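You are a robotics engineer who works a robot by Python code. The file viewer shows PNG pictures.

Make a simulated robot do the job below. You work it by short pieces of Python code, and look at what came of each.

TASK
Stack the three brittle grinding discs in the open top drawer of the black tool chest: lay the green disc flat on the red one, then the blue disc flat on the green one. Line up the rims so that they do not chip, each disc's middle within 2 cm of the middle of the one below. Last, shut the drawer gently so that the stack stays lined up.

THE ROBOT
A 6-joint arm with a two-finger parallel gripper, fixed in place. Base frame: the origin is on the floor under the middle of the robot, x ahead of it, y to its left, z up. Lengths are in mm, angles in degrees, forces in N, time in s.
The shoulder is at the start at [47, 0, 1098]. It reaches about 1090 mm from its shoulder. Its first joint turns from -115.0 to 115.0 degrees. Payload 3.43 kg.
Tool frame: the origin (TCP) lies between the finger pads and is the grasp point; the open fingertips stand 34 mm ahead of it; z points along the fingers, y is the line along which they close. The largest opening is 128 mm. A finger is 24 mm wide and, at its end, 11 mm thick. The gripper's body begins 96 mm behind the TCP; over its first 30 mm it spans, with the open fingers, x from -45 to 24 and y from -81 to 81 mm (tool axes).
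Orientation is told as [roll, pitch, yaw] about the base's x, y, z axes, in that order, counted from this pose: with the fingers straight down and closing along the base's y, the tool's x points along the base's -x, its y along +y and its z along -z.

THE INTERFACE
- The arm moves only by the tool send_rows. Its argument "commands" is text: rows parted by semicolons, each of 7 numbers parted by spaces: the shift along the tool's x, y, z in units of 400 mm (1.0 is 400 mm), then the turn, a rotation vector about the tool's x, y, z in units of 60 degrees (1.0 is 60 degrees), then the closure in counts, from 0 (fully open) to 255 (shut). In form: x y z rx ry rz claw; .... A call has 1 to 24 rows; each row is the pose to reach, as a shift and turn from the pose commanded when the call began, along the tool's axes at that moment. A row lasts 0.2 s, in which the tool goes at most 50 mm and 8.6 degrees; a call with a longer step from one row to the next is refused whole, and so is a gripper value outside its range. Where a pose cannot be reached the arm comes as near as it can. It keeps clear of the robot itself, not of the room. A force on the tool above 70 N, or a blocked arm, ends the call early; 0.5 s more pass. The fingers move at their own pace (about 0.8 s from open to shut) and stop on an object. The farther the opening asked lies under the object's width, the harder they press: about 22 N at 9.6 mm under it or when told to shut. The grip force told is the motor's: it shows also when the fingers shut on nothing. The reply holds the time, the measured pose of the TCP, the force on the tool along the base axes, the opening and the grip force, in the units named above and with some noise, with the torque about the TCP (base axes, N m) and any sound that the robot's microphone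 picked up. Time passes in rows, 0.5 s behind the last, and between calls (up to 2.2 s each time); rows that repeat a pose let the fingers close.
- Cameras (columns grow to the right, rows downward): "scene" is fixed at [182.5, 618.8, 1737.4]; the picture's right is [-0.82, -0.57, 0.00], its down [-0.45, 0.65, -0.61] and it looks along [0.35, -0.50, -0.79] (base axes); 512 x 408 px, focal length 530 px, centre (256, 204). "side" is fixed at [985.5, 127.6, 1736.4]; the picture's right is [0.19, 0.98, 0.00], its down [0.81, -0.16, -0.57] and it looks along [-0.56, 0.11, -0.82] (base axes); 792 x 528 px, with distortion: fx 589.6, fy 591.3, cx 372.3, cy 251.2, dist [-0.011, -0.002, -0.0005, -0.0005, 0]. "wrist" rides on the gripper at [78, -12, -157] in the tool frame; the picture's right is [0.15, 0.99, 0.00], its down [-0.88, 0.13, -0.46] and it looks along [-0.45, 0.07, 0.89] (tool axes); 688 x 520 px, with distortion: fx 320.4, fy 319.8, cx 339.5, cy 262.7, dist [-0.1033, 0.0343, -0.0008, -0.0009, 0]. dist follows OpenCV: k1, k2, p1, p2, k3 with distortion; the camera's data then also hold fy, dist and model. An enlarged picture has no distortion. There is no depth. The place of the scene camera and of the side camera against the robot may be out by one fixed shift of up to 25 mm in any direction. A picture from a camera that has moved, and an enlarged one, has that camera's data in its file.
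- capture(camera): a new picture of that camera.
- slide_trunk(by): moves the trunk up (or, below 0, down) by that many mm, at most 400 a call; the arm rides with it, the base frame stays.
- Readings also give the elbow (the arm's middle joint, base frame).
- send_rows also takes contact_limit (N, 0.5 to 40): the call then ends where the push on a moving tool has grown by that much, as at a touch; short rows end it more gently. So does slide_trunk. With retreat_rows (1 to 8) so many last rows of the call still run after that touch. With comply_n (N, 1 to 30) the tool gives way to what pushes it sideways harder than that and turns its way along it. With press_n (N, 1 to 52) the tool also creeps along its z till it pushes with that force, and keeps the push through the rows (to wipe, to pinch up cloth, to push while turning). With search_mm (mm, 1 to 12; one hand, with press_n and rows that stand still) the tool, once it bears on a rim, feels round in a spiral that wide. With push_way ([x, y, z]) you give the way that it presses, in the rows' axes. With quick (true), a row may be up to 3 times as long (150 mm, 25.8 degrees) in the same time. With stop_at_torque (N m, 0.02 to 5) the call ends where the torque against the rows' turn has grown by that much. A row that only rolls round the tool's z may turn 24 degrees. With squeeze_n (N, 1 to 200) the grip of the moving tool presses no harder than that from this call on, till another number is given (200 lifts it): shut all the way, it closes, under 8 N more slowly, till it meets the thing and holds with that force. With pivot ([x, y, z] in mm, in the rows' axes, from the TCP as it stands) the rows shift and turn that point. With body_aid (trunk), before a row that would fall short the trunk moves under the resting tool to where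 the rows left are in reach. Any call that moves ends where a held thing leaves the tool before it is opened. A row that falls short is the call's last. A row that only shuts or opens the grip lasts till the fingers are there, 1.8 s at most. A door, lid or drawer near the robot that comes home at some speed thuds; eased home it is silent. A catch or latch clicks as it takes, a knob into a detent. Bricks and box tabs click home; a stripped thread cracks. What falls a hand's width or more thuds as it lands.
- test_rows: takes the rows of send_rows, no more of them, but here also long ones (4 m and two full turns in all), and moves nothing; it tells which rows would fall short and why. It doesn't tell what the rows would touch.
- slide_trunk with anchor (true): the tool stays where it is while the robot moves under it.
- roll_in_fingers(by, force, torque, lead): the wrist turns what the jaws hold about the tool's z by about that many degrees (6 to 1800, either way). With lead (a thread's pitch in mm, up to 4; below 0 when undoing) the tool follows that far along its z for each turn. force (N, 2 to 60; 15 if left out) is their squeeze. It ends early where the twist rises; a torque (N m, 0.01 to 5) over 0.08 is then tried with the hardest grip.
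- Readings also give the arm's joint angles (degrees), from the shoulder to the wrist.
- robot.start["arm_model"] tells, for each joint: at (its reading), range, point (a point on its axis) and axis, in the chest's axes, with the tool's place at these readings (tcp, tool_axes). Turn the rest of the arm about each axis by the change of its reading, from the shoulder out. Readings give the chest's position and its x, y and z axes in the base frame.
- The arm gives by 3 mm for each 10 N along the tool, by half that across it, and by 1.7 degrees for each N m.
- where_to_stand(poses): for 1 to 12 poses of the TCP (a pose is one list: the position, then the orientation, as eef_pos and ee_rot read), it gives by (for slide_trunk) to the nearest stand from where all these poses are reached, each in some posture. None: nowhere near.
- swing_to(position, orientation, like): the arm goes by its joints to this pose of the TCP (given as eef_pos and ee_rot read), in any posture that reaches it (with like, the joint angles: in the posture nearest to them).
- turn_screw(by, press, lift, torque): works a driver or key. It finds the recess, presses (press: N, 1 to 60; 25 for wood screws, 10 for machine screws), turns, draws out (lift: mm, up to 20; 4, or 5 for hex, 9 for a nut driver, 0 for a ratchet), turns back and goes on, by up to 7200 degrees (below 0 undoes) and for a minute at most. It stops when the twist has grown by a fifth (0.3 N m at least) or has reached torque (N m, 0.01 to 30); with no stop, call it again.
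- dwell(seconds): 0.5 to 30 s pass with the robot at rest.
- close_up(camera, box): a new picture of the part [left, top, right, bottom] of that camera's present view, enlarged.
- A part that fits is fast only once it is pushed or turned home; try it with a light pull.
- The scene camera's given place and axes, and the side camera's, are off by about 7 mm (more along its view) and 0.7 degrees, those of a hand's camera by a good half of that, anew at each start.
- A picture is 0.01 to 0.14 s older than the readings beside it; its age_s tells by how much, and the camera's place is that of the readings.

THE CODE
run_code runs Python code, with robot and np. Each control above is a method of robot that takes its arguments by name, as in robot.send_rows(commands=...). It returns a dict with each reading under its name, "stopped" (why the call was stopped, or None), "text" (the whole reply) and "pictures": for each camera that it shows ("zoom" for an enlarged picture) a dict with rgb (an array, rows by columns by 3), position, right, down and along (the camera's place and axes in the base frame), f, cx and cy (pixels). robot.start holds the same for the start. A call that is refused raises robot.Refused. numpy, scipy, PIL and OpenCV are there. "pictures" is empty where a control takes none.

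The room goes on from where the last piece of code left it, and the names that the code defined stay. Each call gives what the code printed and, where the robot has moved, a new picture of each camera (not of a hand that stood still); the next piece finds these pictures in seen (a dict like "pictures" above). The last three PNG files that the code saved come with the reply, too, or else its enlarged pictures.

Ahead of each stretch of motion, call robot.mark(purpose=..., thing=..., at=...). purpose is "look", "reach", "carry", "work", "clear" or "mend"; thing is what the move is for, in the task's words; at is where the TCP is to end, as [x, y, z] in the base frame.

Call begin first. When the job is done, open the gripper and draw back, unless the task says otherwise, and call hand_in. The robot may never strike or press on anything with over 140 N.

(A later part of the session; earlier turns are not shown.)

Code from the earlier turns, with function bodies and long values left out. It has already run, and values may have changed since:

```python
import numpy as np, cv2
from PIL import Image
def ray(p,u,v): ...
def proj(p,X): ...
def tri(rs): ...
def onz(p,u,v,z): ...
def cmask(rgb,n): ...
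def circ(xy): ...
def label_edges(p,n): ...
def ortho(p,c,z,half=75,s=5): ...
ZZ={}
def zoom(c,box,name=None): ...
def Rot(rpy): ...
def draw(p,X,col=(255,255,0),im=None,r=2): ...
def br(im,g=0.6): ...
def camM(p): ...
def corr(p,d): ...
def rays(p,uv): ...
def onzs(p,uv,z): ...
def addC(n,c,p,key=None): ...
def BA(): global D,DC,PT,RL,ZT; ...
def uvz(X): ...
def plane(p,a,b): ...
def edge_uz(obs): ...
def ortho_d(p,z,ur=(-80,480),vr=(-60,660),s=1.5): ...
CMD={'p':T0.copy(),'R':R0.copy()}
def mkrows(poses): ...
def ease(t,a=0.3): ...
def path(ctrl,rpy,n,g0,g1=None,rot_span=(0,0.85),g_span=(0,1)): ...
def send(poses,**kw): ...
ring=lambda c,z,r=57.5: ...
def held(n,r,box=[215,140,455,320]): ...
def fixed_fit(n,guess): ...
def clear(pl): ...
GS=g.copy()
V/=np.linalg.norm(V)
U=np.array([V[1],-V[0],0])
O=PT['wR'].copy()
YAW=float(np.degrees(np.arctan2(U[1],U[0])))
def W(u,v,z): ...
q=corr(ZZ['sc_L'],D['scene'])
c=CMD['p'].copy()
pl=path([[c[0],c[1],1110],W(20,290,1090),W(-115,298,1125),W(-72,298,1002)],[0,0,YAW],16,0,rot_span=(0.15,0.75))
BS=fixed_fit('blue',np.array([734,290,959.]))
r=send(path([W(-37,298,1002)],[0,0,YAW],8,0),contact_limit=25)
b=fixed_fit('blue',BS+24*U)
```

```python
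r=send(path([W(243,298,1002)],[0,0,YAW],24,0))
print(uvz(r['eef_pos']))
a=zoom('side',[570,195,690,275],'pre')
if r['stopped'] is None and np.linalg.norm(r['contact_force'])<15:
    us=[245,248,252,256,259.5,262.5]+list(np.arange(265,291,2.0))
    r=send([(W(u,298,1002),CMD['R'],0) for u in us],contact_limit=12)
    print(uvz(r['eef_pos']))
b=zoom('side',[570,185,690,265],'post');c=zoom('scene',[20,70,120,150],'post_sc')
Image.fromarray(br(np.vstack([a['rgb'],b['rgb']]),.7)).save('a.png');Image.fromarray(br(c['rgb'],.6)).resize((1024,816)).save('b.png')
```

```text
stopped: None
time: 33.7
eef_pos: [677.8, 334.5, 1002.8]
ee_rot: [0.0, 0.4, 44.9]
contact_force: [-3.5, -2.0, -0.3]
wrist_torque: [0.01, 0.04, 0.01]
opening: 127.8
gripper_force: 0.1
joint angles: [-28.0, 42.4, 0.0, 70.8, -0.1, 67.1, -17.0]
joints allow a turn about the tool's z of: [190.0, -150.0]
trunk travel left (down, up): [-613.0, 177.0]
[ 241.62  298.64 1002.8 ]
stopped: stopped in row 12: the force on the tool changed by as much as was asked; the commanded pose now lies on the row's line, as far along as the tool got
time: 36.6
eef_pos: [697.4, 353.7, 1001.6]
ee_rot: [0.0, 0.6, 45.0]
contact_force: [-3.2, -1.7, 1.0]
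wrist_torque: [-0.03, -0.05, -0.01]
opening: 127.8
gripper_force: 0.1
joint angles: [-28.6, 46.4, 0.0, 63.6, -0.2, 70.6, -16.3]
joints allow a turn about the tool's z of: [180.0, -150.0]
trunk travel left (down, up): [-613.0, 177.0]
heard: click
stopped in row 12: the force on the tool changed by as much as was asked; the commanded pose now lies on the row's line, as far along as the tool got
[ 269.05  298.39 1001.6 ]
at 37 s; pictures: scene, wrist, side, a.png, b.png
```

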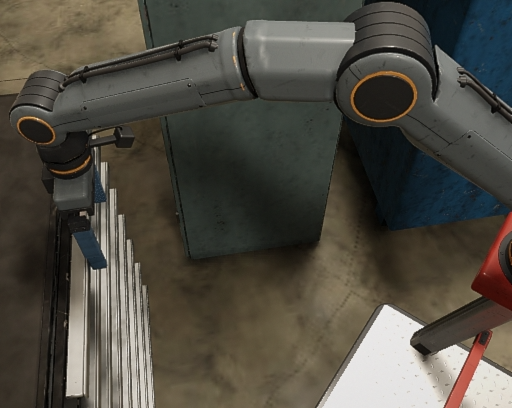

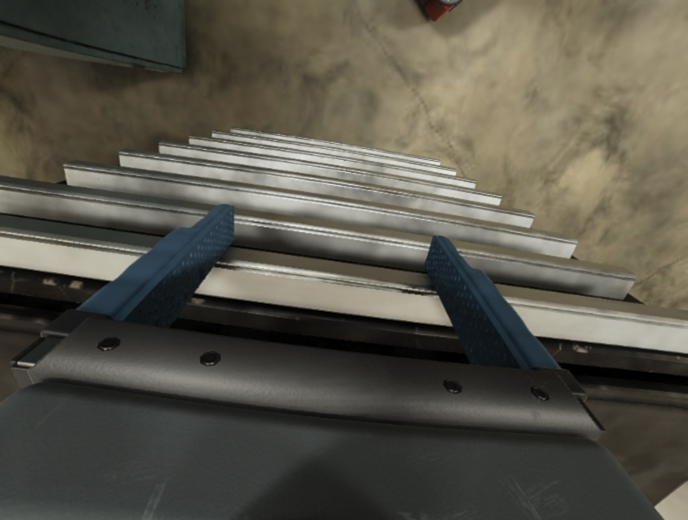

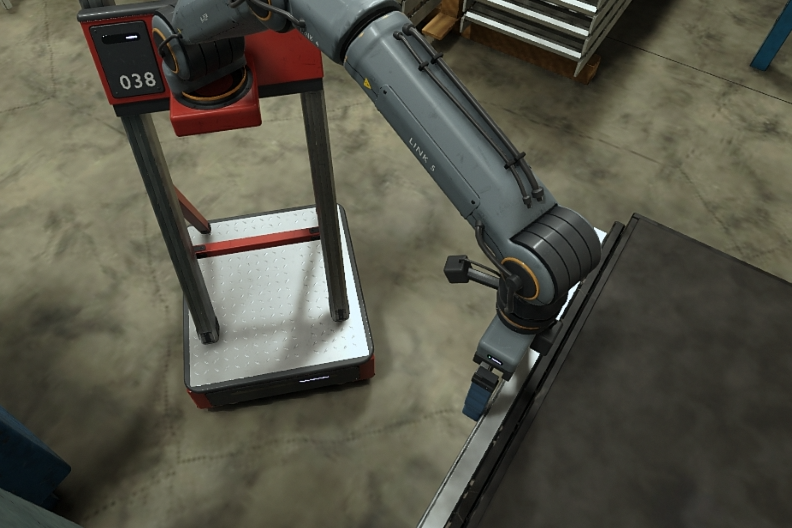

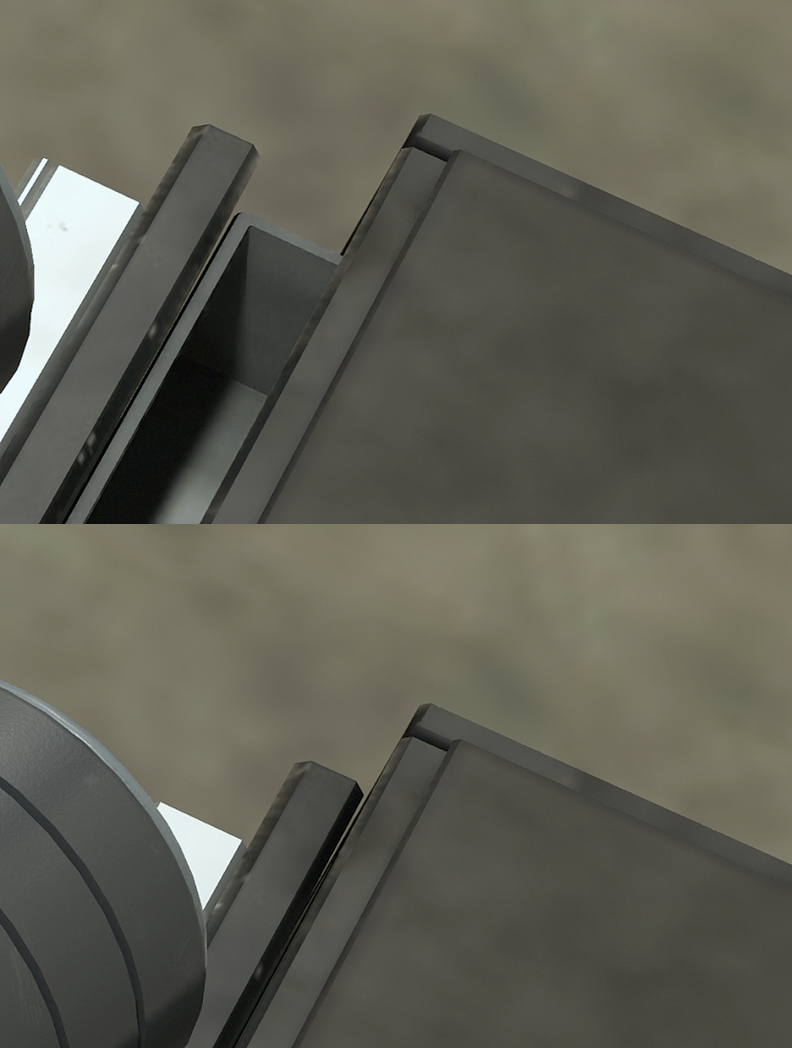

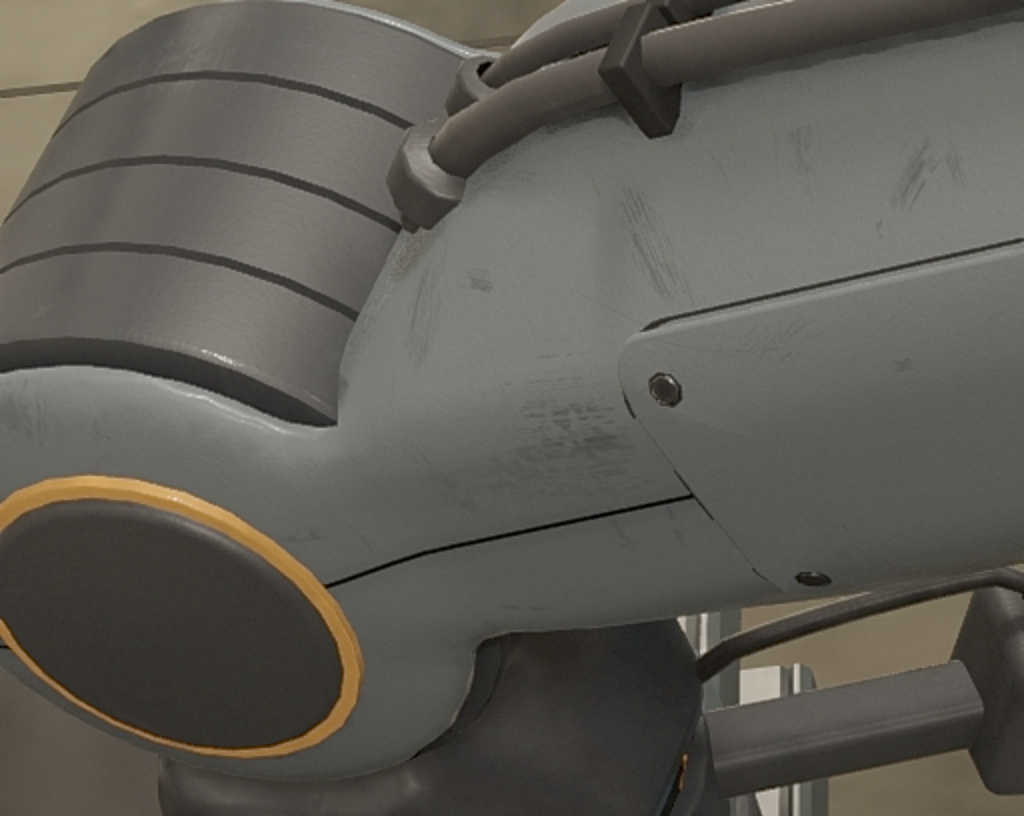

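```python
q=corr(ZZ['post'],D['side']);X=onzs(q,(160,802-524),PT['plL'][2])[0];trav=(X-PT['plL'])@U;print('travel',trav,'panel back',uvz(onzs(q,(363,792-524),998)[0]))
a=corr(zoom('scene',[75,135,175,215]),D['scene'])
im=br(a['rgb'],.8).copy()
for nm in ('plR',):
    L=np.array([PT[nm]+trav*U-[0,0,dz] for dz in np.arange(0,500,8)])
    im=draw(a,L,(255,0,0),im,r=1)
Image.fromarray(im).resize((1024,816)).save('a.png')
b=zoom('scene',[25,328,125,408]);Image.fromarray(br(b['rgb'],.6)).resize((1024,816)).save('b.png')
```

```text
travel 330.1589400660383 panel back [324.31 611.86 998.  ]
at 37 s; pictures: a.png, b.png
```

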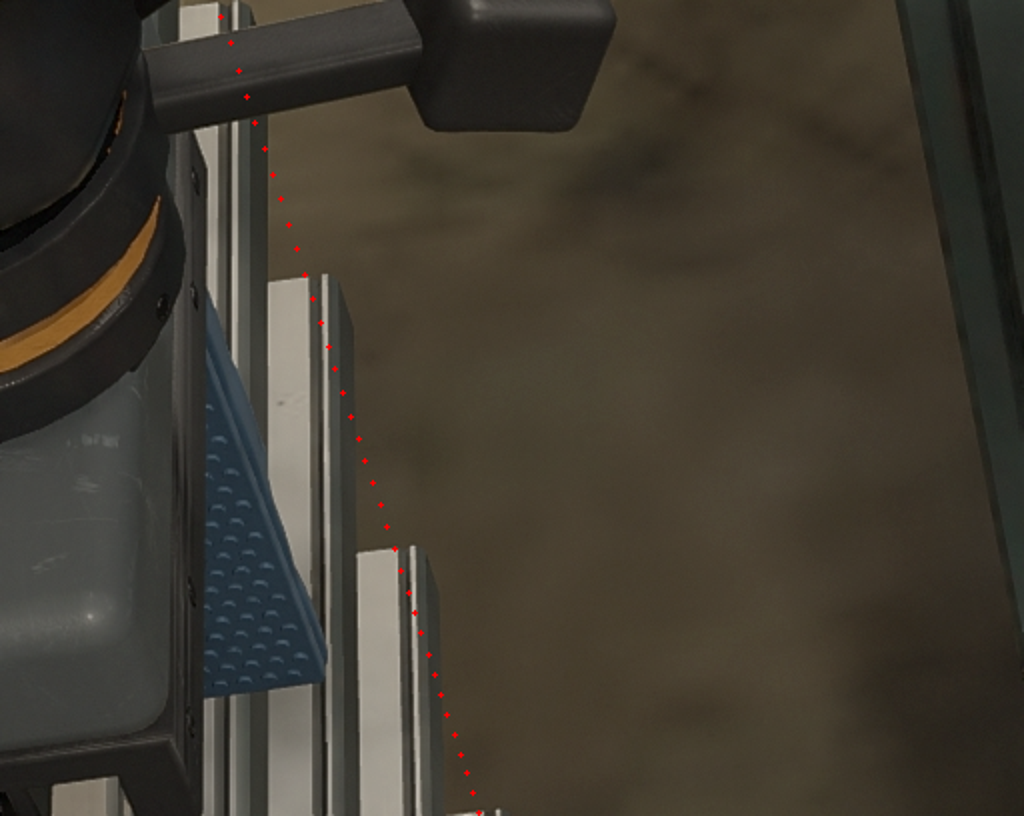

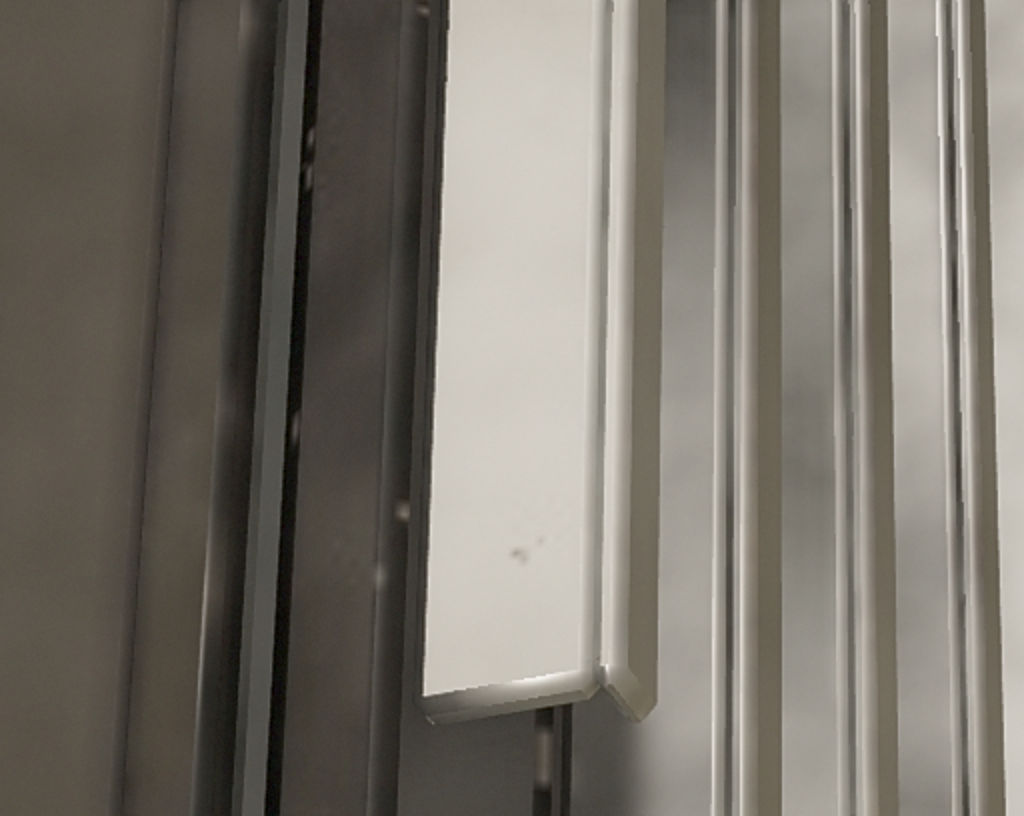

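```python
t=W(160,298,1100)
robot.mark(purpose='clear',thing='top drawer',at=[float(v) for v in t])
r=send(path([W(205,298,1005),t],[0,0.6,45],8,0))
b=zoom('side',[570,185,690,265],'post2')
Image.fromarray(br(np.vstack([ZZ['post']['rgb'],b['rgb']]),.7)).save('a.png')
```

```text
stopped: None
time: 38.7
eef_pos: [619.4, 274.4, 1098.5]
ee_rot: [-0.1, 0.1, 45.0]
contact_force: [-0.1, 0.5, 0.3]
wrist_torque: [0.0, 0.0, 0.01]
opening: 127.8
gripper_force: 0.1
joint angles: [-25.7, 26.8, 0.0, 83.2, -0.2, 70.1, -19.2]
joints allow a turn about the tool's z of: [190.0, -150.0]
trunk travel left (down, up): [-613.0, 177.0]
at 39 s; pictures: scene, wrist, side, a.png
```

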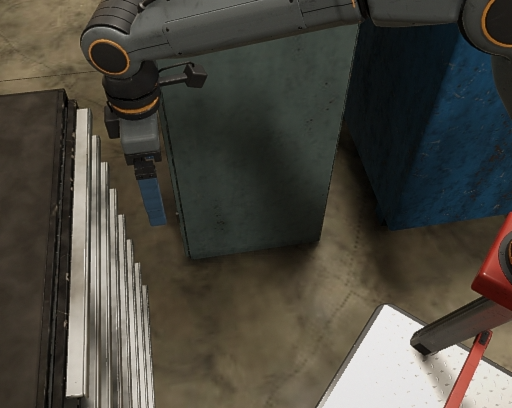

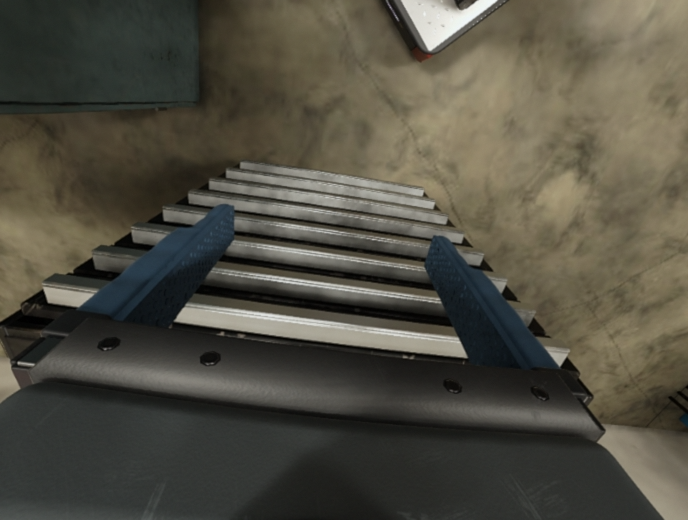

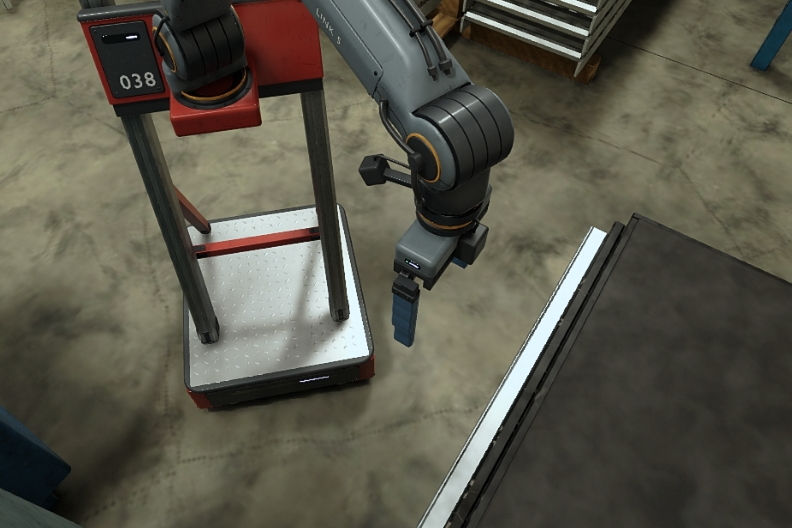

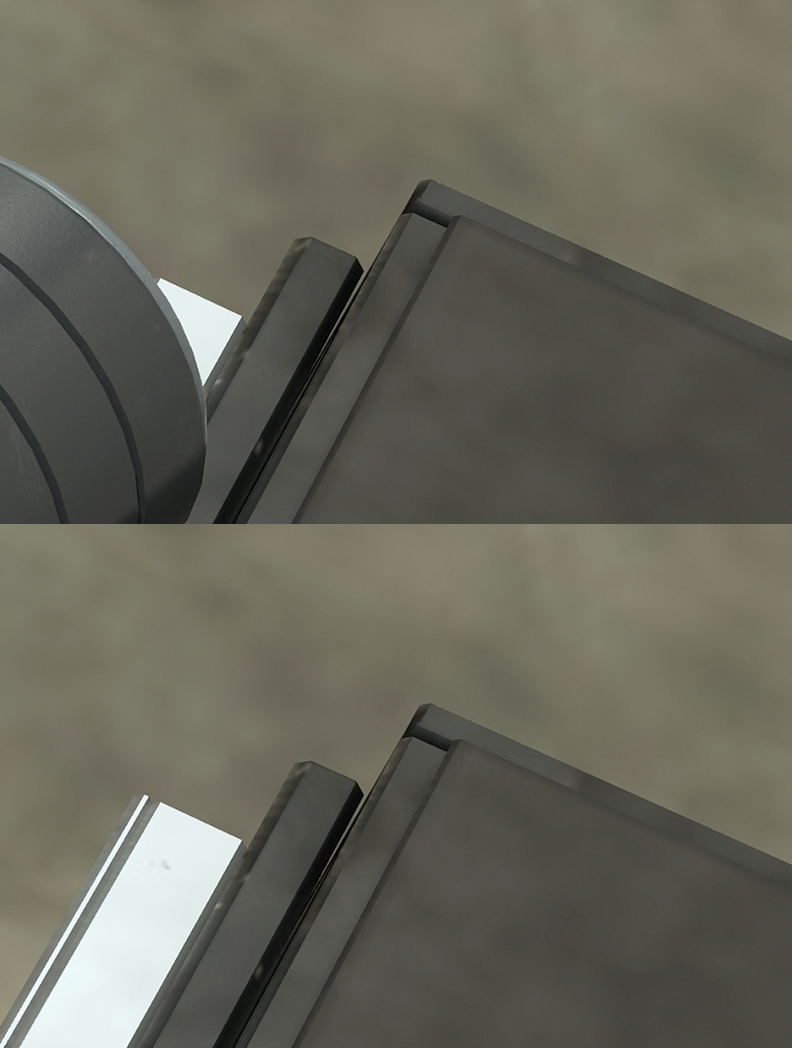

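Request:
hand_in()

```text
Handed in.
```

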